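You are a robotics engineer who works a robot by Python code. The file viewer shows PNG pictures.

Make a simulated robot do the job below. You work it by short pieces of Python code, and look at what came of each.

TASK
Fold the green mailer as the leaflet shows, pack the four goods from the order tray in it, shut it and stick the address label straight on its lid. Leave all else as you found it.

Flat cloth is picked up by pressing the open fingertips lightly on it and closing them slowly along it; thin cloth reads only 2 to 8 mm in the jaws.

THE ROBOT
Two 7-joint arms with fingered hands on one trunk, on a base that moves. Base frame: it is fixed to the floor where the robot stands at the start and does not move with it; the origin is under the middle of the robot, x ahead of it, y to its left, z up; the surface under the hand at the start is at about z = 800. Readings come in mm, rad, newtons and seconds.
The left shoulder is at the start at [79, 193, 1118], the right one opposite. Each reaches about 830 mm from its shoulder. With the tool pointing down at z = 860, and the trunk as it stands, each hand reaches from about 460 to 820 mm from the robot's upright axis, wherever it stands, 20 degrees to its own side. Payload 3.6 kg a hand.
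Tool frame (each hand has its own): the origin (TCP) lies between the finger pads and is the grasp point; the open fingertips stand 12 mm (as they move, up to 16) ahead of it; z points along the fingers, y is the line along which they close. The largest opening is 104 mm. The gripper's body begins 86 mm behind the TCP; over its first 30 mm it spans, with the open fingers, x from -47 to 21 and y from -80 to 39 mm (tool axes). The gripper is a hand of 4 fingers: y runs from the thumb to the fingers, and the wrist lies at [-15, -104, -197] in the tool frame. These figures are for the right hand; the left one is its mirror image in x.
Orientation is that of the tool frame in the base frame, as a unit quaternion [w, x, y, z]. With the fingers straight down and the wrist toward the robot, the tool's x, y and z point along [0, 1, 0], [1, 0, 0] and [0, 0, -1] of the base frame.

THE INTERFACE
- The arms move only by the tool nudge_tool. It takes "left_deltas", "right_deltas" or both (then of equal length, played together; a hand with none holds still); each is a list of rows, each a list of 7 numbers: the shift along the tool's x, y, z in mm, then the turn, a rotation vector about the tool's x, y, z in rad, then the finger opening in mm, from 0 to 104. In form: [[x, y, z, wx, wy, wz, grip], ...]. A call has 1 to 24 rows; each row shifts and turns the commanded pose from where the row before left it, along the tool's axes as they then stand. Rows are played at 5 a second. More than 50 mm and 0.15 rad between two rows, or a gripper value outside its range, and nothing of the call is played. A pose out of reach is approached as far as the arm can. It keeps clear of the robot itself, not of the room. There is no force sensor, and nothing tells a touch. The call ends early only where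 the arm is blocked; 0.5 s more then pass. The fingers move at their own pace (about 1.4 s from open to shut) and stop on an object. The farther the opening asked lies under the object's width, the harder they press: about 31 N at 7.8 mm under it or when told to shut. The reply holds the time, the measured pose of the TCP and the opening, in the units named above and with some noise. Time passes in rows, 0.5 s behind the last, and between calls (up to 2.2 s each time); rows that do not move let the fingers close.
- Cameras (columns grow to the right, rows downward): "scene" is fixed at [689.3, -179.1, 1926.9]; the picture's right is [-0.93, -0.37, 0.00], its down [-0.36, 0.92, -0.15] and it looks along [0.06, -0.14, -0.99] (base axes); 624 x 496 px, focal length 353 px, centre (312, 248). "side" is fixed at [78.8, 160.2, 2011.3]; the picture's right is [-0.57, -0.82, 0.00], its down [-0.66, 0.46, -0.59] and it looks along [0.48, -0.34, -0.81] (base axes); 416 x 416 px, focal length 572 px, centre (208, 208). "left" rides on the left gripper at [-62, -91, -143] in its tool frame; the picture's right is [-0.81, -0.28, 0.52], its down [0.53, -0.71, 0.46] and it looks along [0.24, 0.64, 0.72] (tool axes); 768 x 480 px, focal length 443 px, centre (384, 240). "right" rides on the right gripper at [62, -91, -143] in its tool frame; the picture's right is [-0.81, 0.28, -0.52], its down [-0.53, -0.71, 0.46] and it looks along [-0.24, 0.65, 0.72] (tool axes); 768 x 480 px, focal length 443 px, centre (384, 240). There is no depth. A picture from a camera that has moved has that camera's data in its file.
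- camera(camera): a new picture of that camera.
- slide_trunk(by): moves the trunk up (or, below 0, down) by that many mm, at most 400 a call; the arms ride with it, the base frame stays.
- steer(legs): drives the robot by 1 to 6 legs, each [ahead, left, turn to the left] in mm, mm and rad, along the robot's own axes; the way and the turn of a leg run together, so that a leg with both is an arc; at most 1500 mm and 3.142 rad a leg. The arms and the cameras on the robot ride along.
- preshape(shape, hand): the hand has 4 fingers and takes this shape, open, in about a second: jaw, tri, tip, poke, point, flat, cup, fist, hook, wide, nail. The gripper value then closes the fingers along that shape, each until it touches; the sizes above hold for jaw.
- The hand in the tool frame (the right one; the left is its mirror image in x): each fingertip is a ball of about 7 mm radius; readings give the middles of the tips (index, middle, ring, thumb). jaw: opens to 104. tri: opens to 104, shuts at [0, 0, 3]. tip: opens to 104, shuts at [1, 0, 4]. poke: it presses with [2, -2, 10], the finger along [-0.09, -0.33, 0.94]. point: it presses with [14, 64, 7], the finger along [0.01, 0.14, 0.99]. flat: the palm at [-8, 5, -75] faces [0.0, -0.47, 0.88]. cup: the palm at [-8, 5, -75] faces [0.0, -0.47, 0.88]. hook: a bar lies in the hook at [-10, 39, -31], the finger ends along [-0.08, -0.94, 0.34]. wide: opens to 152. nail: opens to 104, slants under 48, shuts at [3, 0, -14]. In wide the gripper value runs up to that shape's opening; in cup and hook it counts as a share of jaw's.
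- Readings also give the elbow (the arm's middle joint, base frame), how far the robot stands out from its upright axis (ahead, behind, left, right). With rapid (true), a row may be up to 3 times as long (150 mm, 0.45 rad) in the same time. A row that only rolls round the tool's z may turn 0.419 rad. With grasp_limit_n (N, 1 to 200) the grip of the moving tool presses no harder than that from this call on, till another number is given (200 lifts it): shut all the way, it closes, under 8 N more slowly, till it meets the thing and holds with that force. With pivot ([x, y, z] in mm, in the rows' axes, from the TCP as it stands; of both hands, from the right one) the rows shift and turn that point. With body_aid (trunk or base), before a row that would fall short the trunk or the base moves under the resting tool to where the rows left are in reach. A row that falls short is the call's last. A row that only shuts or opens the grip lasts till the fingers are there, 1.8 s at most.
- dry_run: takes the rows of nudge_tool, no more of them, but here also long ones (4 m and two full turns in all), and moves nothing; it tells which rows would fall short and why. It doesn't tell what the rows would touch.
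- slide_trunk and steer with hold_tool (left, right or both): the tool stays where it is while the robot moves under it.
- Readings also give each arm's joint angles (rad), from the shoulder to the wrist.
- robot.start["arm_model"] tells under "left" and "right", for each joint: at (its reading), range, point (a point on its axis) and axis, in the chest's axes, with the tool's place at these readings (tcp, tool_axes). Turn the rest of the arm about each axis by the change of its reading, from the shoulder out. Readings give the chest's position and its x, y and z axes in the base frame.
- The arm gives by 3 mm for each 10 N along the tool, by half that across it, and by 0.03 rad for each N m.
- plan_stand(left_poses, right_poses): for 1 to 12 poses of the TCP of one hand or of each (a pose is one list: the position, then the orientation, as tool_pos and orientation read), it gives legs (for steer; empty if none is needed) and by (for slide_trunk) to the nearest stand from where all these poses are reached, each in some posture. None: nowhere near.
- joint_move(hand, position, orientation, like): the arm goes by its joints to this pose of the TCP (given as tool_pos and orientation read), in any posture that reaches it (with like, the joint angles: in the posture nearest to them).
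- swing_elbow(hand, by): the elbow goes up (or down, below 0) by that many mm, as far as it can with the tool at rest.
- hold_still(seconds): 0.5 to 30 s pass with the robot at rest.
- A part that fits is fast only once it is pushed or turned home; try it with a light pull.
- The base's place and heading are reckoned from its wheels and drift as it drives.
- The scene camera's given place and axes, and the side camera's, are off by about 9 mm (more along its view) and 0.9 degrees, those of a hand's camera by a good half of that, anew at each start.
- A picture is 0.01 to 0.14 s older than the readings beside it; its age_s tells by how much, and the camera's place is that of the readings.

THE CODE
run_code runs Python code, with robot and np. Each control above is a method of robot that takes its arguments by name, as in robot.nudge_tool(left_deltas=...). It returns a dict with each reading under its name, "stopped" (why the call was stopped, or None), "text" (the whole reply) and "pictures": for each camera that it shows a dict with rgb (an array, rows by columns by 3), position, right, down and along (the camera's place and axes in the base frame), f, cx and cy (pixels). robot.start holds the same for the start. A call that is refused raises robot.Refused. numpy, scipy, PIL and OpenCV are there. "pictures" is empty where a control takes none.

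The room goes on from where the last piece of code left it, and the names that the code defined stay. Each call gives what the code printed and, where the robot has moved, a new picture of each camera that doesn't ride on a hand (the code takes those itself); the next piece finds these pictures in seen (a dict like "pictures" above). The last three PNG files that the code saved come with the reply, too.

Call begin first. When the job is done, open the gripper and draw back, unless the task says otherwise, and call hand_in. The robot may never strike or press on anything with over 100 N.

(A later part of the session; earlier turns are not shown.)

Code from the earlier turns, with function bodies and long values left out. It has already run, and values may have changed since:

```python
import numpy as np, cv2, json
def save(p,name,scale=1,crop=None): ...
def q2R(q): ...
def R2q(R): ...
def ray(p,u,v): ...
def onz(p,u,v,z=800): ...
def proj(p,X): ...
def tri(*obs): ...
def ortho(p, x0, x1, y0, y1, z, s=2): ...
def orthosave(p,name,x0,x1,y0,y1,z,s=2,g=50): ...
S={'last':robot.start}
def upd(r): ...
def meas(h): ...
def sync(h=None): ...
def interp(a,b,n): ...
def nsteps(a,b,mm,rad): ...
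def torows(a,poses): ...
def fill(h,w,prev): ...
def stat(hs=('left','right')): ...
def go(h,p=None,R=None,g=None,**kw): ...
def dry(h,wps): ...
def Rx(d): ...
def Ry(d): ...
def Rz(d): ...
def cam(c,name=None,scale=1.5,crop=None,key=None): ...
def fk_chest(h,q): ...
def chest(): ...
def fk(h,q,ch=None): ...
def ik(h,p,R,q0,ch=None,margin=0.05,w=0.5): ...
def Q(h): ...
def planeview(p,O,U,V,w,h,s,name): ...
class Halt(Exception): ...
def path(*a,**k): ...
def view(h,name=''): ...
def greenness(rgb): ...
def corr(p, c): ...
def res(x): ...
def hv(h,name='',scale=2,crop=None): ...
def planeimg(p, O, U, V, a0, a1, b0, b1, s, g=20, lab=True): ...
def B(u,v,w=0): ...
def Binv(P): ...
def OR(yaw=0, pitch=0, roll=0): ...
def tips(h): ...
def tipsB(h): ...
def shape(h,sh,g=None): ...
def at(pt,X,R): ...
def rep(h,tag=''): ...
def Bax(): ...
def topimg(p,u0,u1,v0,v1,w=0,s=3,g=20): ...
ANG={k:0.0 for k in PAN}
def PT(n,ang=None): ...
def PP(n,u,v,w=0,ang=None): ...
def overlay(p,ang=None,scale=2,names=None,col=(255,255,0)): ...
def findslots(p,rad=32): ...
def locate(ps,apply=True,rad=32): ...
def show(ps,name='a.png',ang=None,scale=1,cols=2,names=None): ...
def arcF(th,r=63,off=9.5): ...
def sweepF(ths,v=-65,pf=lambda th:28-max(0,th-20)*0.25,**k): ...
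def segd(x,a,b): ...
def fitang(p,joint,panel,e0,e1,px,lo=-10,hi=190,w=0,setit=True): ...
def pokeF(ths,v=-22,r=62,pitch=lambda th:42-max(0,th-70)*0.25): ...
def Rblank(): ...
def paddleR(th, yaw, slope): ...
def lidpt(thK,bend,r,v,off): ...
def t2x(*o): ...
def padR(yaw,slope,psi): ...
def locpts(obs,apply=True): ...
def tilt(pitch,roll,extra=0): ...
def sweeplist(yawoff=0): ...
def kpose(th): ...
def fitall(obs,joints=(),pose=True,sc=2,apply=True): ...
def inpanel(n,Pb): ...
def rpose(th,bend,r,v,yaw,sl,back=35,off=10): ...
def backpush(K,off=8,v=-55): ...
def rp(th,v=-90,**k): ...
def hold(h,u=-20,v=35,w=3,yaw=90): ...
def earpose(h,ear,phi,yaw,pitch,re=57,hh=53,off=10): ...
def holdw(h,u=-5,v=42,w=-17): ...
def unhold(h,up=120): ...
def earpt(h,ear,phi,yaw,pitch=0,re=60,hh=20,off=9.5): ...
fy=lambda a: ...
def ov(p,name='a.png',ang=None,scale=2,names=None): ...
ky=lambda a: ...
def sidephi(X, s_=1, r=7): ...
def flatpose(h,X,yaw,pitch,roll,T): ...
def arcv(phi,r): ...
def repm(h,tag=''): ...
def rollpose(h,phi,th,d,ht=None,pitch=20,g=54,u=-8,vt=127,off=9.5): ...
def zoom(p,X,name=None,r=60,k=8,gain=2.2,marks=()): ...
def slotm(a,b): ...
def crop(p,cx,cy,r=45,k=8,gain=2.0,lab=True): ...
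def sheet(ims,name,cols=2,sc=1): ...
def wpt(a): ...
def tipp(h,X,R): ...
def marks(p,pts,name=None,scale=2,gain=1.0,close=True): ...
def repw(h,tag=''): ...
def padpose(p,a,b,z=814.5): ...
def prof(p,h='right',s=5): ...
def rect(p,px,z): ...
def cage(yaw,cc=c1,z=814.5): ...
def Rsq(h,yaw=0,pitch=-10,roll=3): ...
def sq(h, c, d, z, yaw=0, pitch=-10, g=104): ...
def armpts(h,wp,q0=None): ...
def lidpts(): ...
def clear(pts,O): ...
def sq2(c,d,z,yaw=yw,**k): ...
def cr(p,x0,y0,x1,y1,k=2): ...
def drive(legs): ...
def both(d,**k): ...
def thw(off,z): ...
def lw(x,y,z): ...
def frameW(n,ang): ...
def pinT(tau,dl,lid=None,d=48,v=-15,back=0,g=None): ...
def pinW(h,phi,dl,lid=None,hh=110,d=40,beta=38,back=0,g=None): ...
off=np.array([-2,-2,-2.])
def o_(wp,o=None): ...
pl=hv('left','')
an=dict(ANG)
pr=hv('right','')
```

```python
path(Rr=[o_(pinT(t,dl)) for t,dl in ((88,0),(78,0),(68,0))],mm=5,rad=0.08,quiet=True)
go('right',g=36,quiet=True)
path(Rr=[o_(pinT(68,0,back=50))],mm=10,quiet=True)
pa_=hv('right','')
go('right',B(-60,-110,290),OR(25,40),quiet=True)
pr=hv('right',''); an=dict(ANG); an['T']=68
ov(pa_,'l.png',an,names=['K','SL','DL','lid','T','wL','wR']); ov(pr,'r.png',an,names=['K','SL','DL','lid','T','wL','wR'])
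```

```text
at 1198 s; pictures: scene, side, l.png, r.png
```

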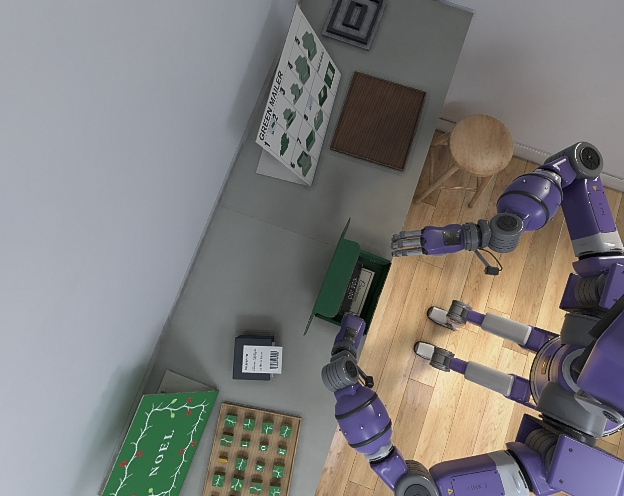

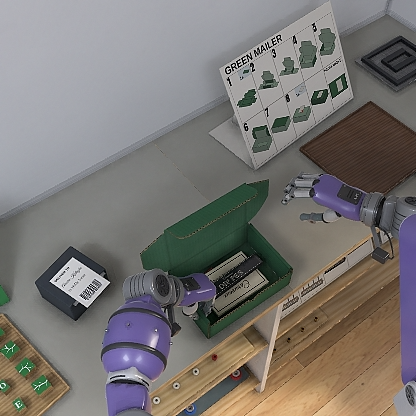

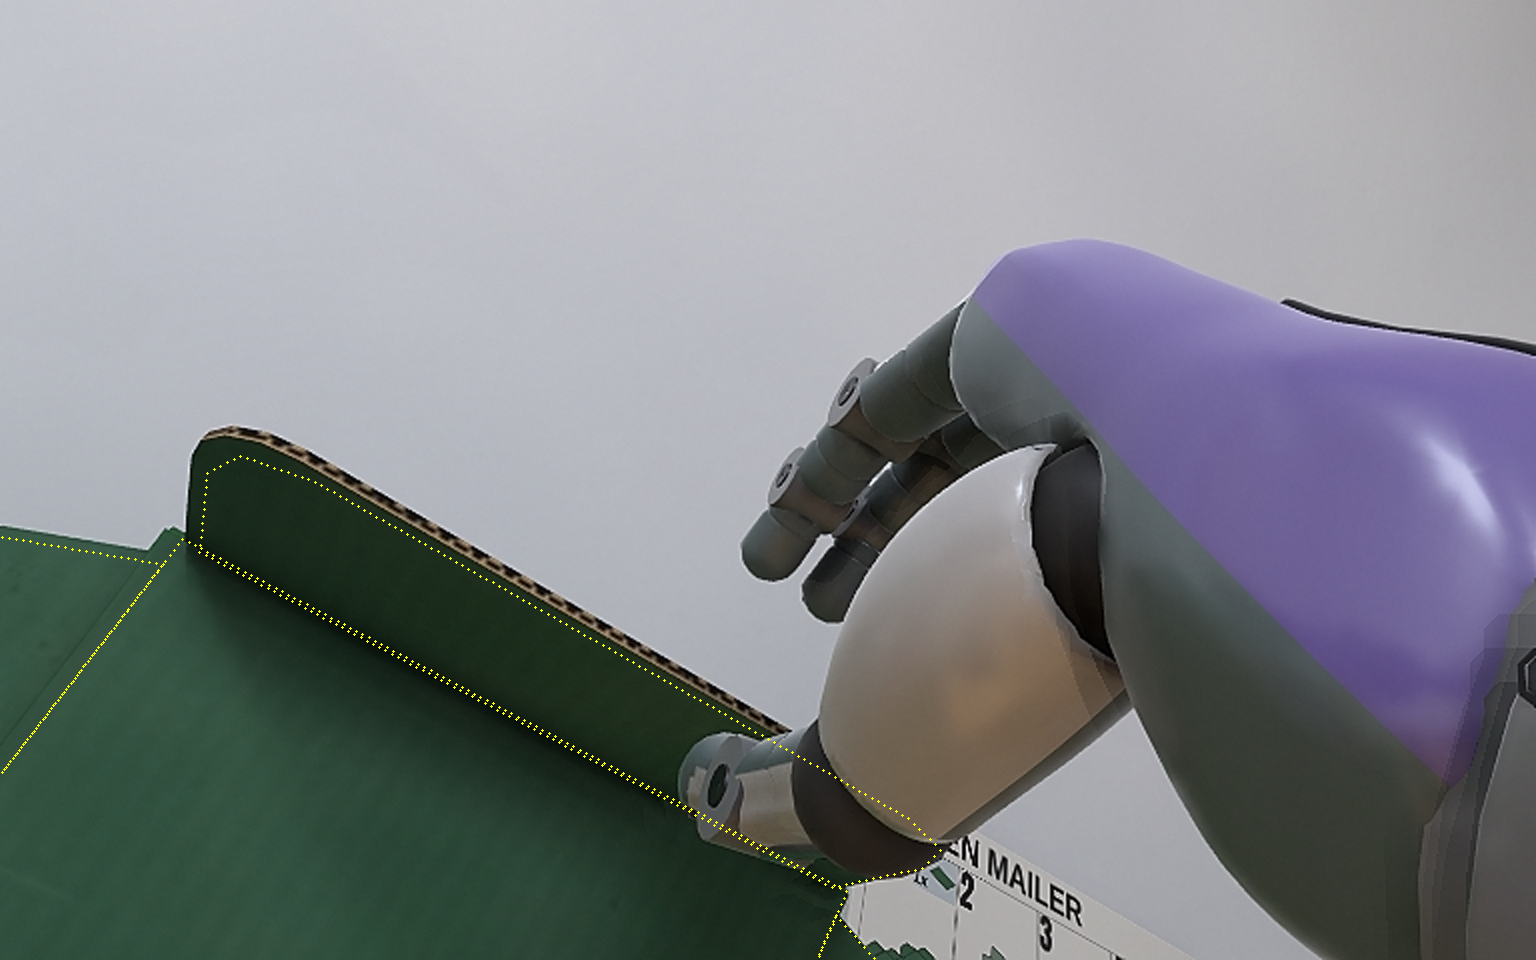

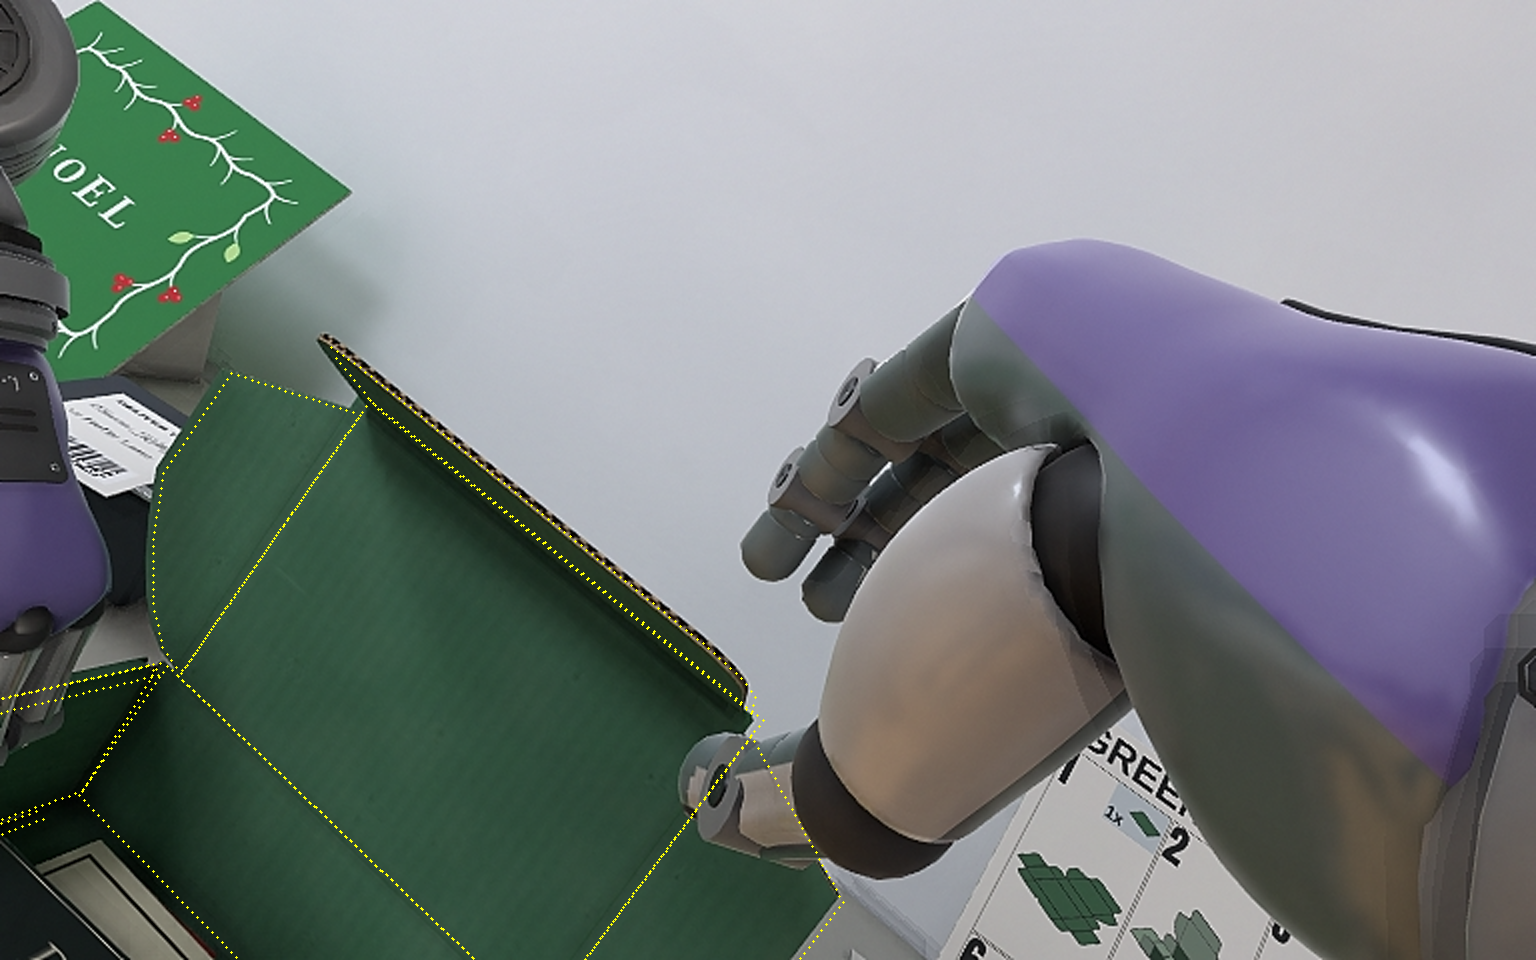

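```python
ANG['T']=63; ANG['lid']=0
go('left',g=36,quiet=True); go('left',B(-38,115.5,110),mm=10,quiet=True); go('left',B(-40,210,200),OR(-55,25),quiet=True)
pl=hv('left',''); ov(pl,'l.png',names=['base','F','K','SL','SR','DL','DR','lid','T','wL','wR'])
qs=np.array(S['last']['right_joint angles']); print(qs)
for beta in (15,28,38):
  for lag in (-30,-40):
    q=qs
    for wp in [pinW('right',0,10,beta=beta),pinW('right',50,5,beta=beta),pinW('right',95,lag,beta=beta),pinW('right',95,lag,lid=20,beta=beta+5),pinW('right',95,lag,lid=46,beta=max(beta,35))]:
        q,pts,e=armpts('right',wp,q); print(beta,lag,q.round(2),'elb',Binv(pts[3]).round(0),'wr',Binv(pts[5]).round(0),round(e,1))
```

```text
[ 1.951  1.127 -1.204  2.33   0.625 -0.838  1.063]
15 -30 [ 1.5   0.75 -0.83  1.29  1.89 -0.6   0.61] elb [-326. -385.  203.] wr [ -44. -324.  229.] 0.0
15 -30 [ 1.02  0.32 -0.37  1.97 -0.07 -1.13  1.92] elb [-368. -273.   74.] wr [-159. -160.  239.] 0.0
15 -30 [ 1.03  0.15 -0.47  1.97 -0.41 -1.3   2.03] elb [-360. -221.   65.] wr [-169.  -92.  239.] 0.0
15 -30 [ 0.8   0.22 -0.54  2.02 -0.78 -1.    2.32] elb [-427. -239.   36.] wr [-212.  -90.  161.] 0.0
15 -30 [ 0.7   0.32 -0.69  1.9  -1.33 -0.97  2.82] elb [-461. -263.   32.] wr [-239.  -81.   72.] 0.0
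15 -40 [ 1.5   0.75 -0.83  1.29  1.89 -0.6   0.61] elb [-326. -385.  203.] wr [ -44. -324.  229.] 0.0
15 -40 [ 1.02  0.32 -0.37  1.97 -0.07 -1.13  1.92] elb [-368. -273.   74.] wr [-159. -160.  239.] 0.0
15 -40 [ 1.02  0.26 -0.42  2.   -0.15 -1.18  1.94] elb [-366. -254.   69.] wr [-167. -131.  239.] 0.0
15 -40 [ 0.75  0.25 -0.41  2.05 -0.53 -0.78  2.1 ] elb [-441. -249.   34.] wr [-211. -129.  161.] 0.0
15 -40 [ 0.62  0.32 -0.54  1.93 -1.33 -0.69  2.75] elb [-483. -267.   29.] wr [-240. -117.   71.] 0.0
28 -30 [ 1.6   0.75 -0.87  1.32  1.61 -0.74  0.79] elb [-314. -385.  225.] wr [ -38. -311.  273.] 0.0
28 -30 [ 1.36  0.59 -0.74  1.94  0.17 -1.37  2.13] elb [-322. -345.  158.] wr [-144. -153.  281.] 0.0
28 -30 [ 1.4   0.43 -0.83  1.93 -0.04 -1.62  2.24] elb [-298. -299.  150.] wr [-153.  -86.  282.] 0.0
28 -30 [ 1.22  0.52 -0.96  2.08 -0.42 -1.49  2.45] elb [-344. -323.  118.] wr [-208.  -83.  206.] 0.0
28 -30 [ 0.99  0.54 -1.09  1.9  -1.14 -1.32  2.95] elb [-399. -323.   80.] wr [-239.  -81.   72.] 0.0
28 -40 [ 1.6   0.75 -0.87  1.32  1.61 -0.74  0.79] elb [-314. -385.  225.] wr [ -38. -311.  273.] 0.0
28 -40 [ 1.36  0.59 -0.74  1.94  0.17 -1.37  2.13] elb [-322. -345.  158.] wr [-144. -153.  281.] 0.0
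28 -40 [ 1.37  0.52 -0.78  1.96  0.12 -1.44  2.16] elb [-313. -327.  153.] wr [-153. -123.  282.] 0.0
28 -40 [ 1.15  0.61 -0.86  2.11 -0.32 -1.27  2.34] elb [-364. -346.  118.] wr [-208. -119.  206.] 0.0
28 -40 [ 1.    0.65 -1.1   1.93 -1.14 -1.16  2.95] elb [-405. -353.   96.] wr [-240. -117.   71.] 0.0
38 -30 [ 1.71  0.74 -0.96  1.33  1.48 -0.85  0.86] elb [-303. -382.  246.] wr [ -33. -294.  303.] 0.0
38 -30 [ 1.57  0.63 -0.92  1.88  0.36 -1.48  2.12] elb [-297. -354.  206.] wr [-128. -143.  311.] 0.0
38 -30 [ 1.61  0.47 -0.99  1.86  0.21 -1.73  2.27] elb [-272. -310.  202.] wr [-135.  -79.  311.] 0.0
38 -30 [ 1.46  0.57 -1.13  2.07 -0.16 -1.68  2.46] elb [-306. -334.  169.] wr [-199.  -75.  239.] 0.0
38 -30 [ 1.15  0.59 -1.27  1.93 -1.   -1.47  2.95] elb [-370. -337.  107.] wr [-241.  -79.   82.] 0.0
38 -40 [ 1.71  0.74 -0.96  1.33  1.48 -0.85  0.86] elb [-303. -382.  246.] wr [ -33. -294.  303.] 0.0
38 -40 [ 1.57  0.63 -0.92  1.88  0.36 -1.48  2.12] elb [-297. -354.  206.] wr [-128. -143.  311.] 0.0
38 -40 [ 1.58  0.56 -0.95  1.9   0.32 -1.55  2.16] elb [-286. -336.  203.] wr [-137. -114.  311.] 0.0
38 -40 [ 1.4   0.66 -1.06  2.11 -0.1  -1.48  2.34] elb [-326. -359.  168.] wr [-201. -108.  238.] 0.0
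38 -40 [ 1.19  0.7  -1.32  1.96 -1.01 -1.32  2.95] elb [-375. -366.  127.] wr [-242. -113.   81.] 0.0
at 1203 s; pictures: scene, side, l.png
```

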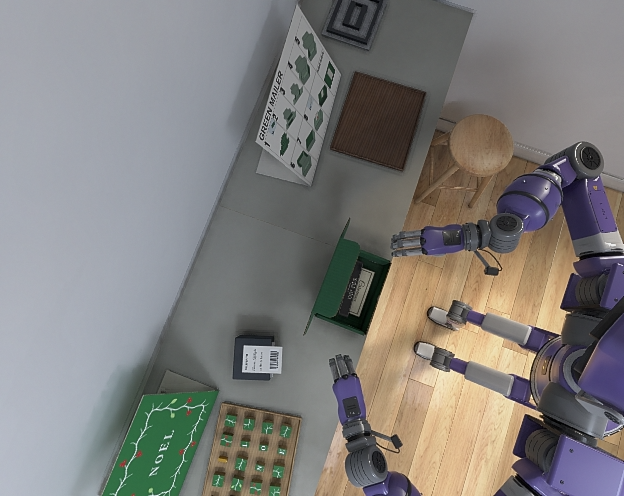

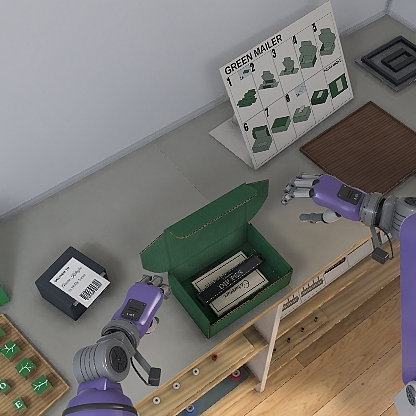

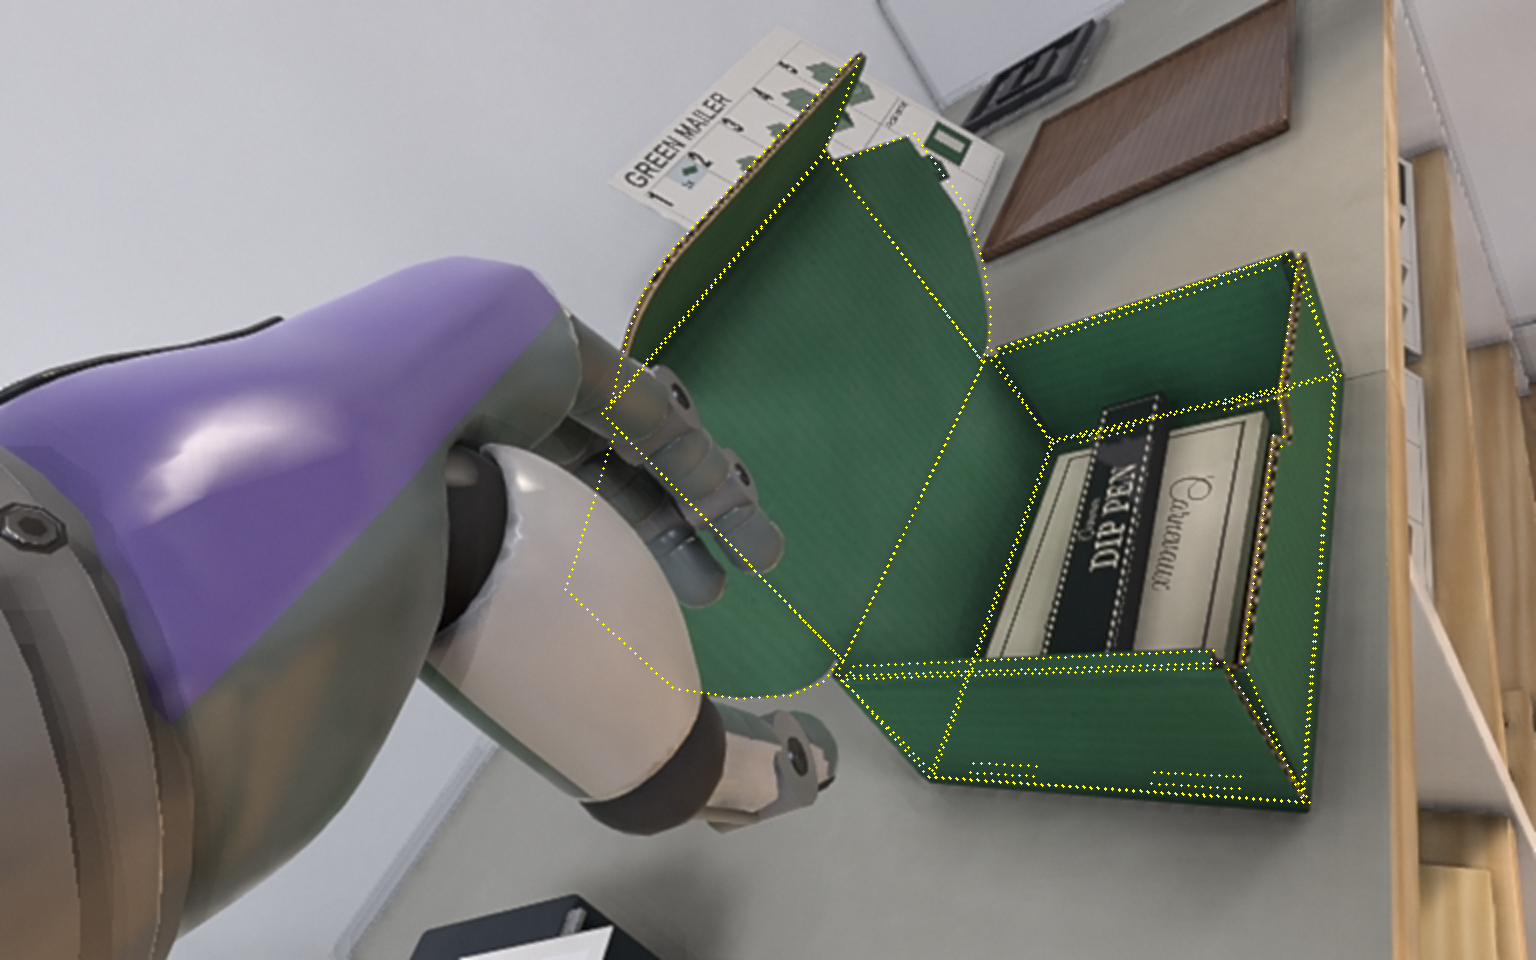

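```python
fitall([(pl,(1310,812),'base',(-78,119,-2)),(pl,(1213,650),'DL',(-73.5,199.5,-1.5)),(pl,(930,782),'base',(78,119,-2)),(pl,(906,137),'wR',(269,-170.5,0)),(pl,(1288,252),'DR',(-73.5,-190,-1.5)),(pl,(826,155),'lid',(298.6,-107.5,0)),
        (pr,(226,366),'wL',(269,170.5,0)),(pr,(355,405),'lid',(298.6,107.5,0)),(pr,(752,722),'lid',(298.6,-107.5,0)),(pr,(838,897),'wR',(269,-170.5,0)),(pr,(176,675),'lid',(149.2,107.5,0))],joints=('lid','wL','wR'))
BETA=25
def pushW(h,phi,ha,lid=None,hh=114,d=37,beta=BETA,g=28,offn=7.0,off=(0,0,0)):
    s_=1 if h=='left' else -1; n='wL' if s_>0 else 'wR'
    an=dict(ANG); an[n]=phi
    if lid is not None: an['lid']=lid
    X=B(*PP(n,149.2+hh,s_*(107.5+d),-offn,an))
    R=pinW(h,phi,ha-phi,lid,beta=beta)[1]
    return (at([-s_*6,g/2+7,4],X,R)+off,R,g)
for h in ('left','right'):
    print(h); dry(h,[pinW(h,3,10,back=50,beta=BETA,g=36),pinW(h,3,10,beta=BETA),pinW(h,20,25,beta=BETA),pinW(h,45,14,beta=BETA),pinW(h,60,2,beta=BETA),pushW(h,95,60),pushW(h,95,60,lid=20,beta=32),pushW(h,95,60,lid=44,beta=50)])
```

```text
pose [ 564.4 -236.7] 1.75 {'lid': np.float64(0.7), 'wL': np.float64(0.1), 'wR': np.float64(3.1)} res [ 2.  3.  1. -0. -1.  2.  1.  1. -4.  2.  1. -3. -0.  2.  3. -4.  2. -1.  2.  1. -1. -0.]
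left
every row is in reach
left fingertips at the last pose, as now bent (base frame): [[542.0, -125.0, 940.0], [541.0, -118.0, 924.0], [535.0, -111.0, 909.0], [522.0, -167.0, 918.0]]
right
every row is in reach
right fingertips at the last pose, as now bent (base frame): [[550.0, -350.0, 940.0], [548.0, -356.0, 925.0], [543.0, -364.0, 910.0], [528.0, -309.0, 919.0]]
at 1203 s; pictures: scene, side
```

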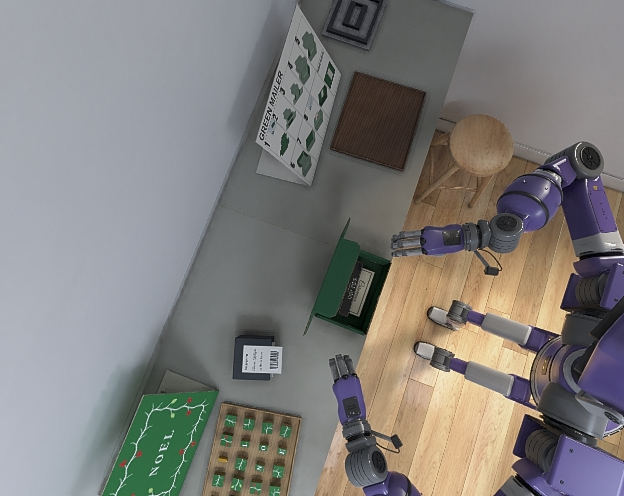

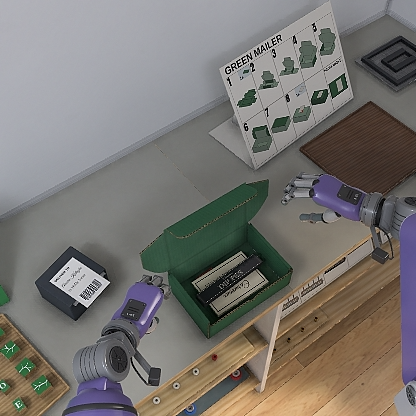

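```python
def W2(f,**k):
    return dict(L=f('left'),Rr=f('right'))
path(L=[(B(20,240,225),pinW('left',2,10,beta=BETA)[1],36)],Rr=[(B(-20,-240,250),pinW('right',2,10,beta=BETA)[1],36)],quiet=True)
path(**W2(lambda h:[pinW(h,2,10,back=85,beta=BETA,g=36),pinW(h,2,10,back=45,beta=BETA,g=36)]),mm=20,quiet=True); rep('left'); rep('right')
NL=['base','F','K','SL','SR','DL','DR','lid','T','wL','wR']
pl=hv('left',''); pr=hv('right',''); ov(pl,'l.png',names=NL); ov(pr,'r.png',names=NL)
```

```text
l err [-1.9 -1.8  0.3] [-0.     0.007 -0.004] idx [103.  187.3 204.7] thumb [ 52.4 180.3 202.5] w 36.5
 r err [-2.4  2.4  1.8] [-0.001  0.001 -0.002] idx [ 102.5 -186.5  207.2] thumb [  51.8 -179.9  204.8] w 37.2
at 1208 s; pictures: scene, side, l.png, r.png
```

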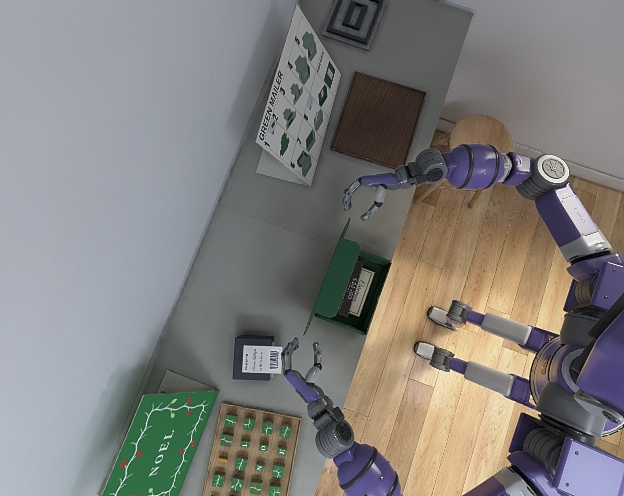

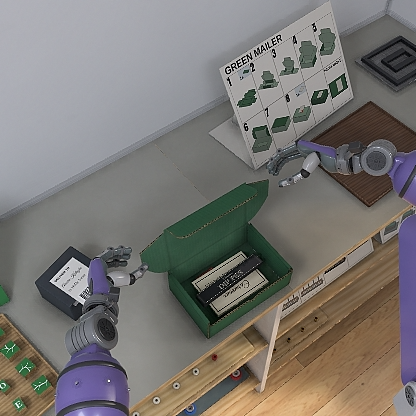

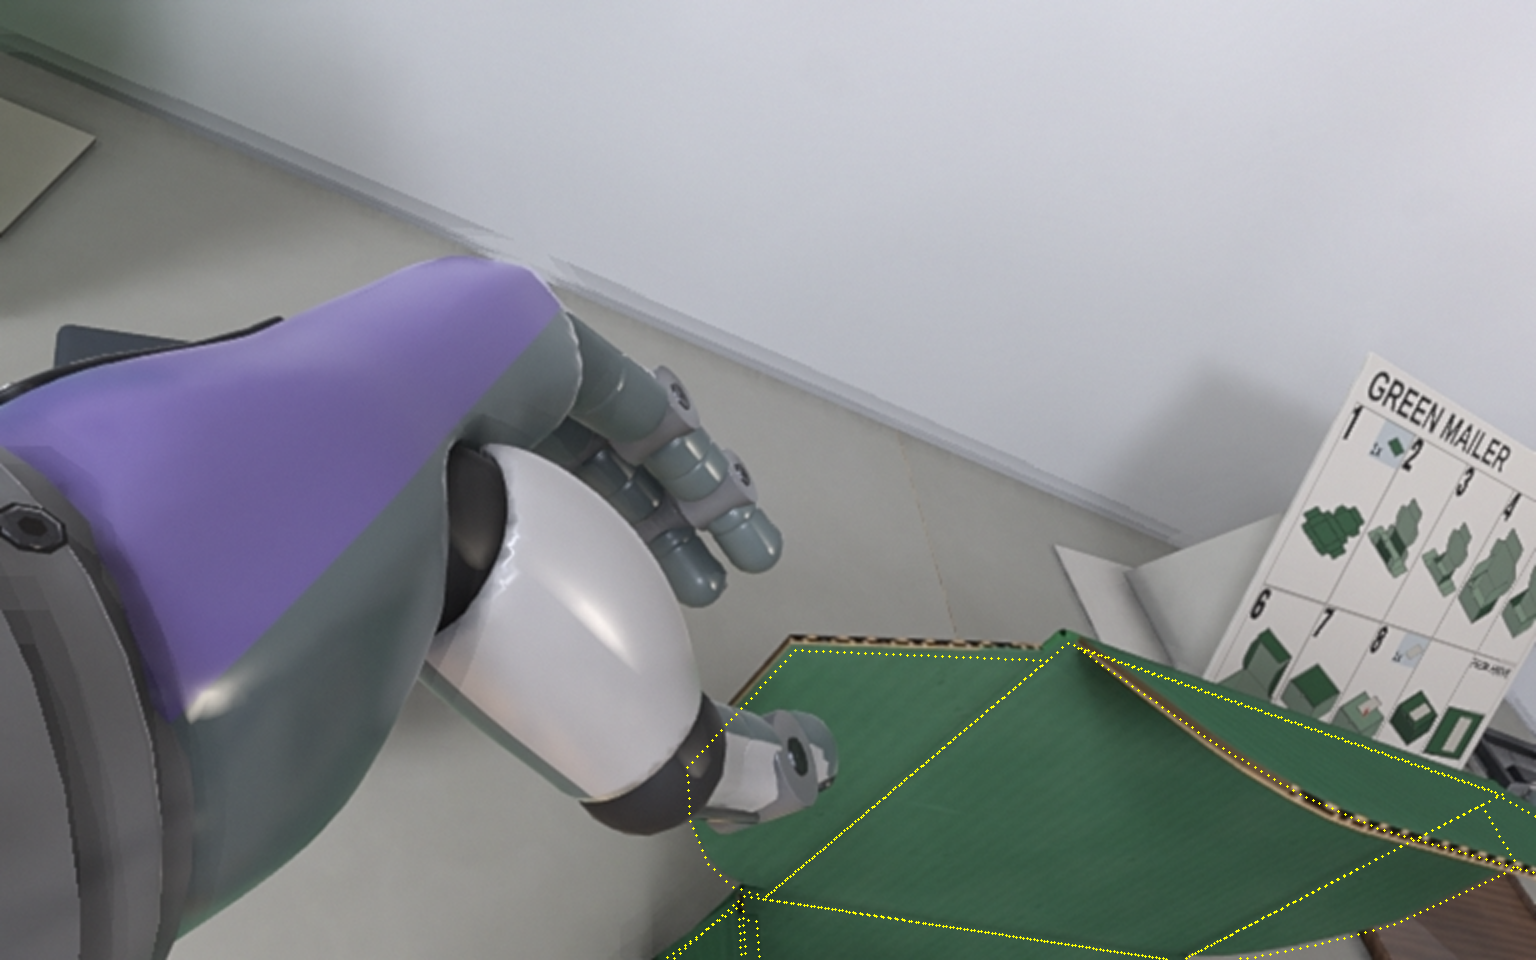

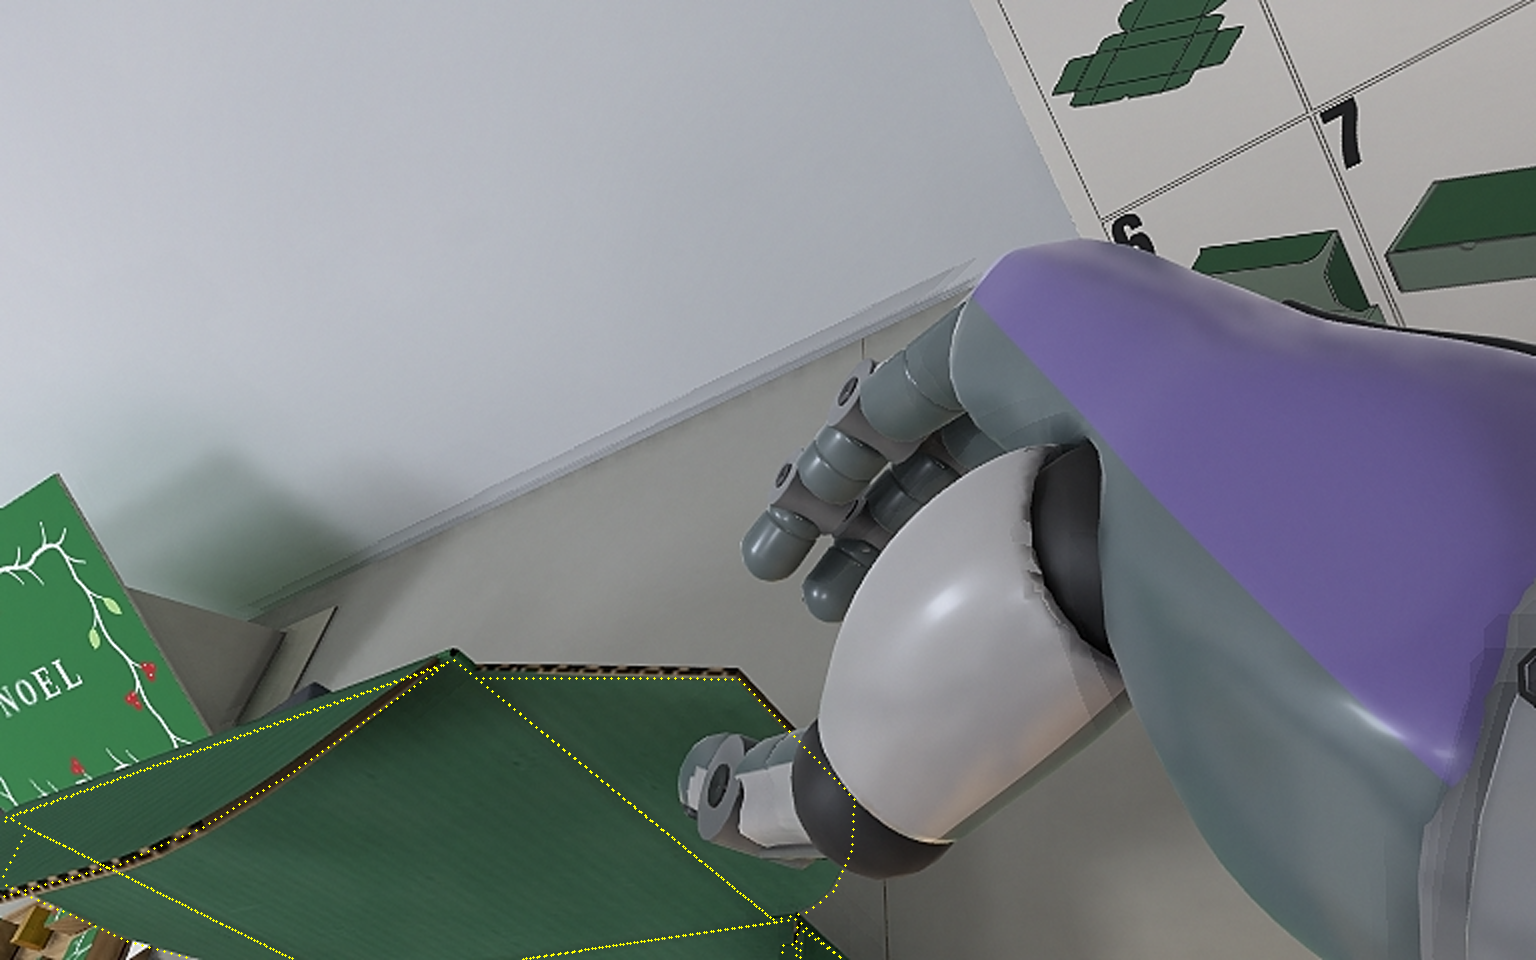

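```python
OF={'left':np.array([2,1.8,0.]),'right':np.array([2.4,-2.4,-1.5])}
def pw(h,phi,dl,**k):
    k.setdefault('beta',BETA); p,R,g=pinW(h,phi,dl,**k); return (p+3.5*R[:,1]+OF[h],R,g)
path(**W2(lambda h:[pw(h,2,10,back=20),pw(h,2,10)]),mm=8,quiet=True)
path(**W2(lambda h:[pw(h,2,10,g=0)]),quiet=True,grasp_limit_n=22); rep('left'); rep('right')
path(**W2(lambda h:[pw(h,t,dl) for t,dl in ((5,18),(12,23),(21,23),(30,22))]),mm=3,rad=0.05,quiet=True); rep('left'); rep('right')
an=dict(ANG); an['wL']=an['wR']=30
pl=hv('left',''); pr=hv('right',''); ov(pl,'l.png',an,names=NL); ov(pr,'r.png',an,names=NL)
```

```text
l err [-0.2 -1.1 -0.8] [ 0.001  0.002 -0.002] idx [ 96.3 146.4 185.6] thumb [ 83.2 148.3 181.5] w 0.0
 r err [0.4 2.4 1.2] [-0.002  0.003 -0.001] idx [  95.  -144.8  192.6] thumb [  82.9 -146.   183.9] w 0.1
 l err [-0.6 -0.8 -0.4] [ 0.003  0.001 -0.01 ] idx [ 76.1 144.2 187.4] thumb [ 65.5 139.1 183. ] w 0.0
 r err [1.2 1.4 3.8] [-0.006 -0.006  0.005] idx [  74.7 -145.3  188.7] thumb [  66.1 -137.5  186.2] w 0.1
at 1218 s; pictures: scene, side, l.png, r.png
```

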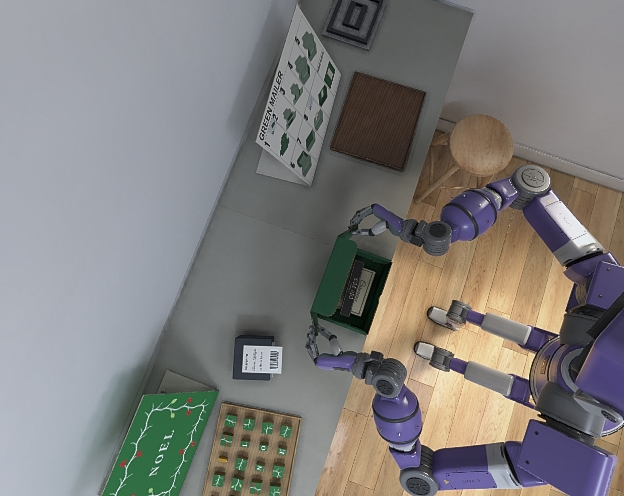

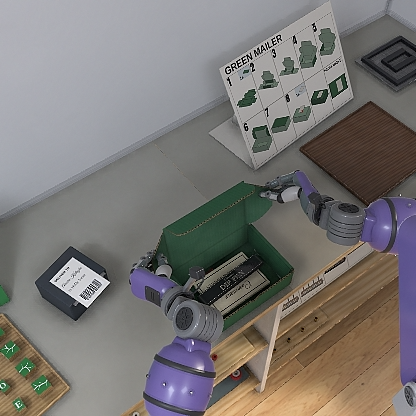

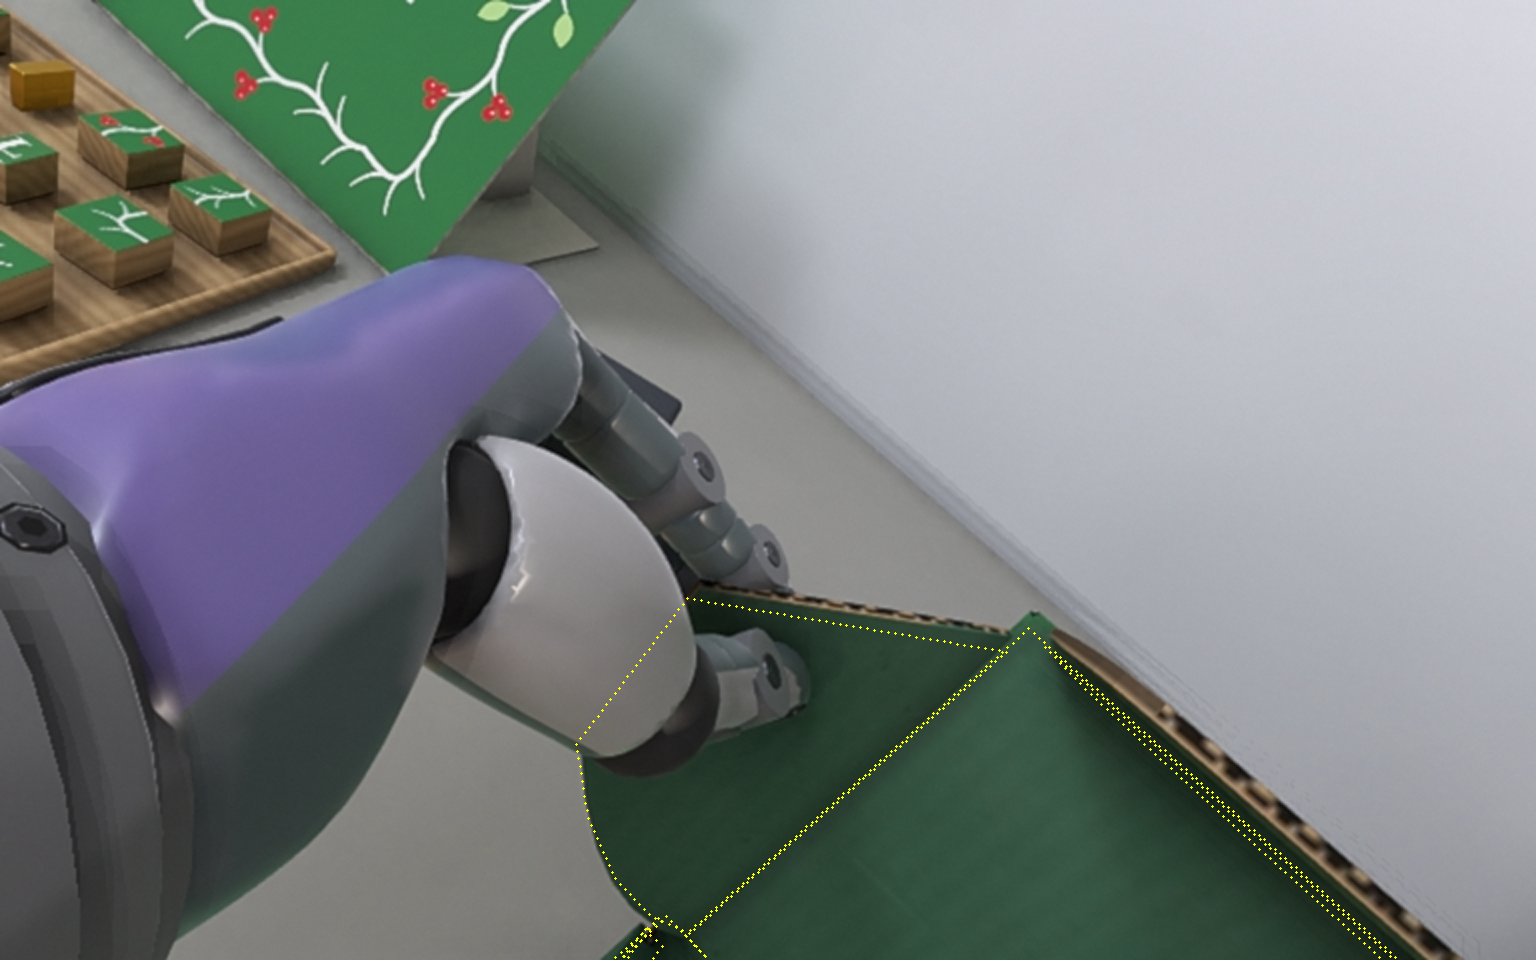

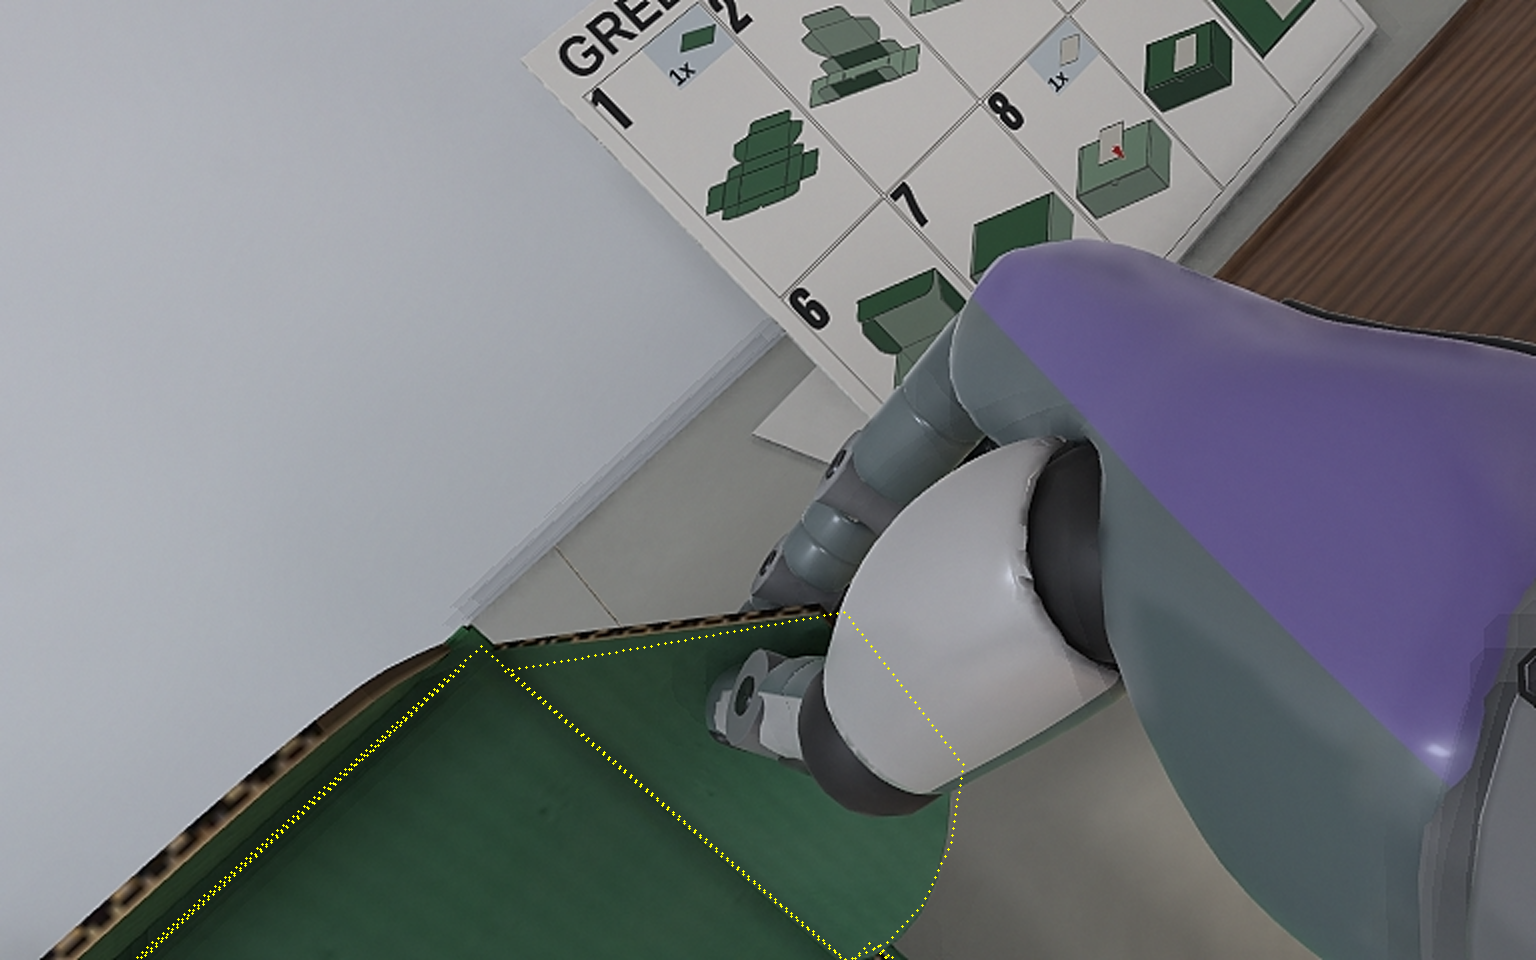

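```python
OF['right']=np.array([2,-2,-3.])
path(**W2(lambda h:[pw(h,t,dl) for t,dl in ((40,17),(50,10),(60,2),(70,-7))]),mm=3,rad=0.05,quiet=True); rep('left'); rep('right')
an=dict(ANG); an['wL']=an['wR']=70
pl=hv('left',''); pr=hv('right',''); ov(pl,'l.png',an,names=NL); ov(pr,'r.png',an,names=NL)
```

```text
l err [-2.   2.  -0.8] [ 0.    -0.004  0.003] idx [ 58.4 128.5 188.4] thumb [ 47.9 118.6 185.2] w 0.0
 r err [-0.4  0.2  3.6] [-0.005 -0.013 -0.004] idx [  56.5 -126.4  187.3] thumb [  49.7 -116.4  185.9] w 0.1
at 1220 s; pictures: scene, side, l.png, r.png
```

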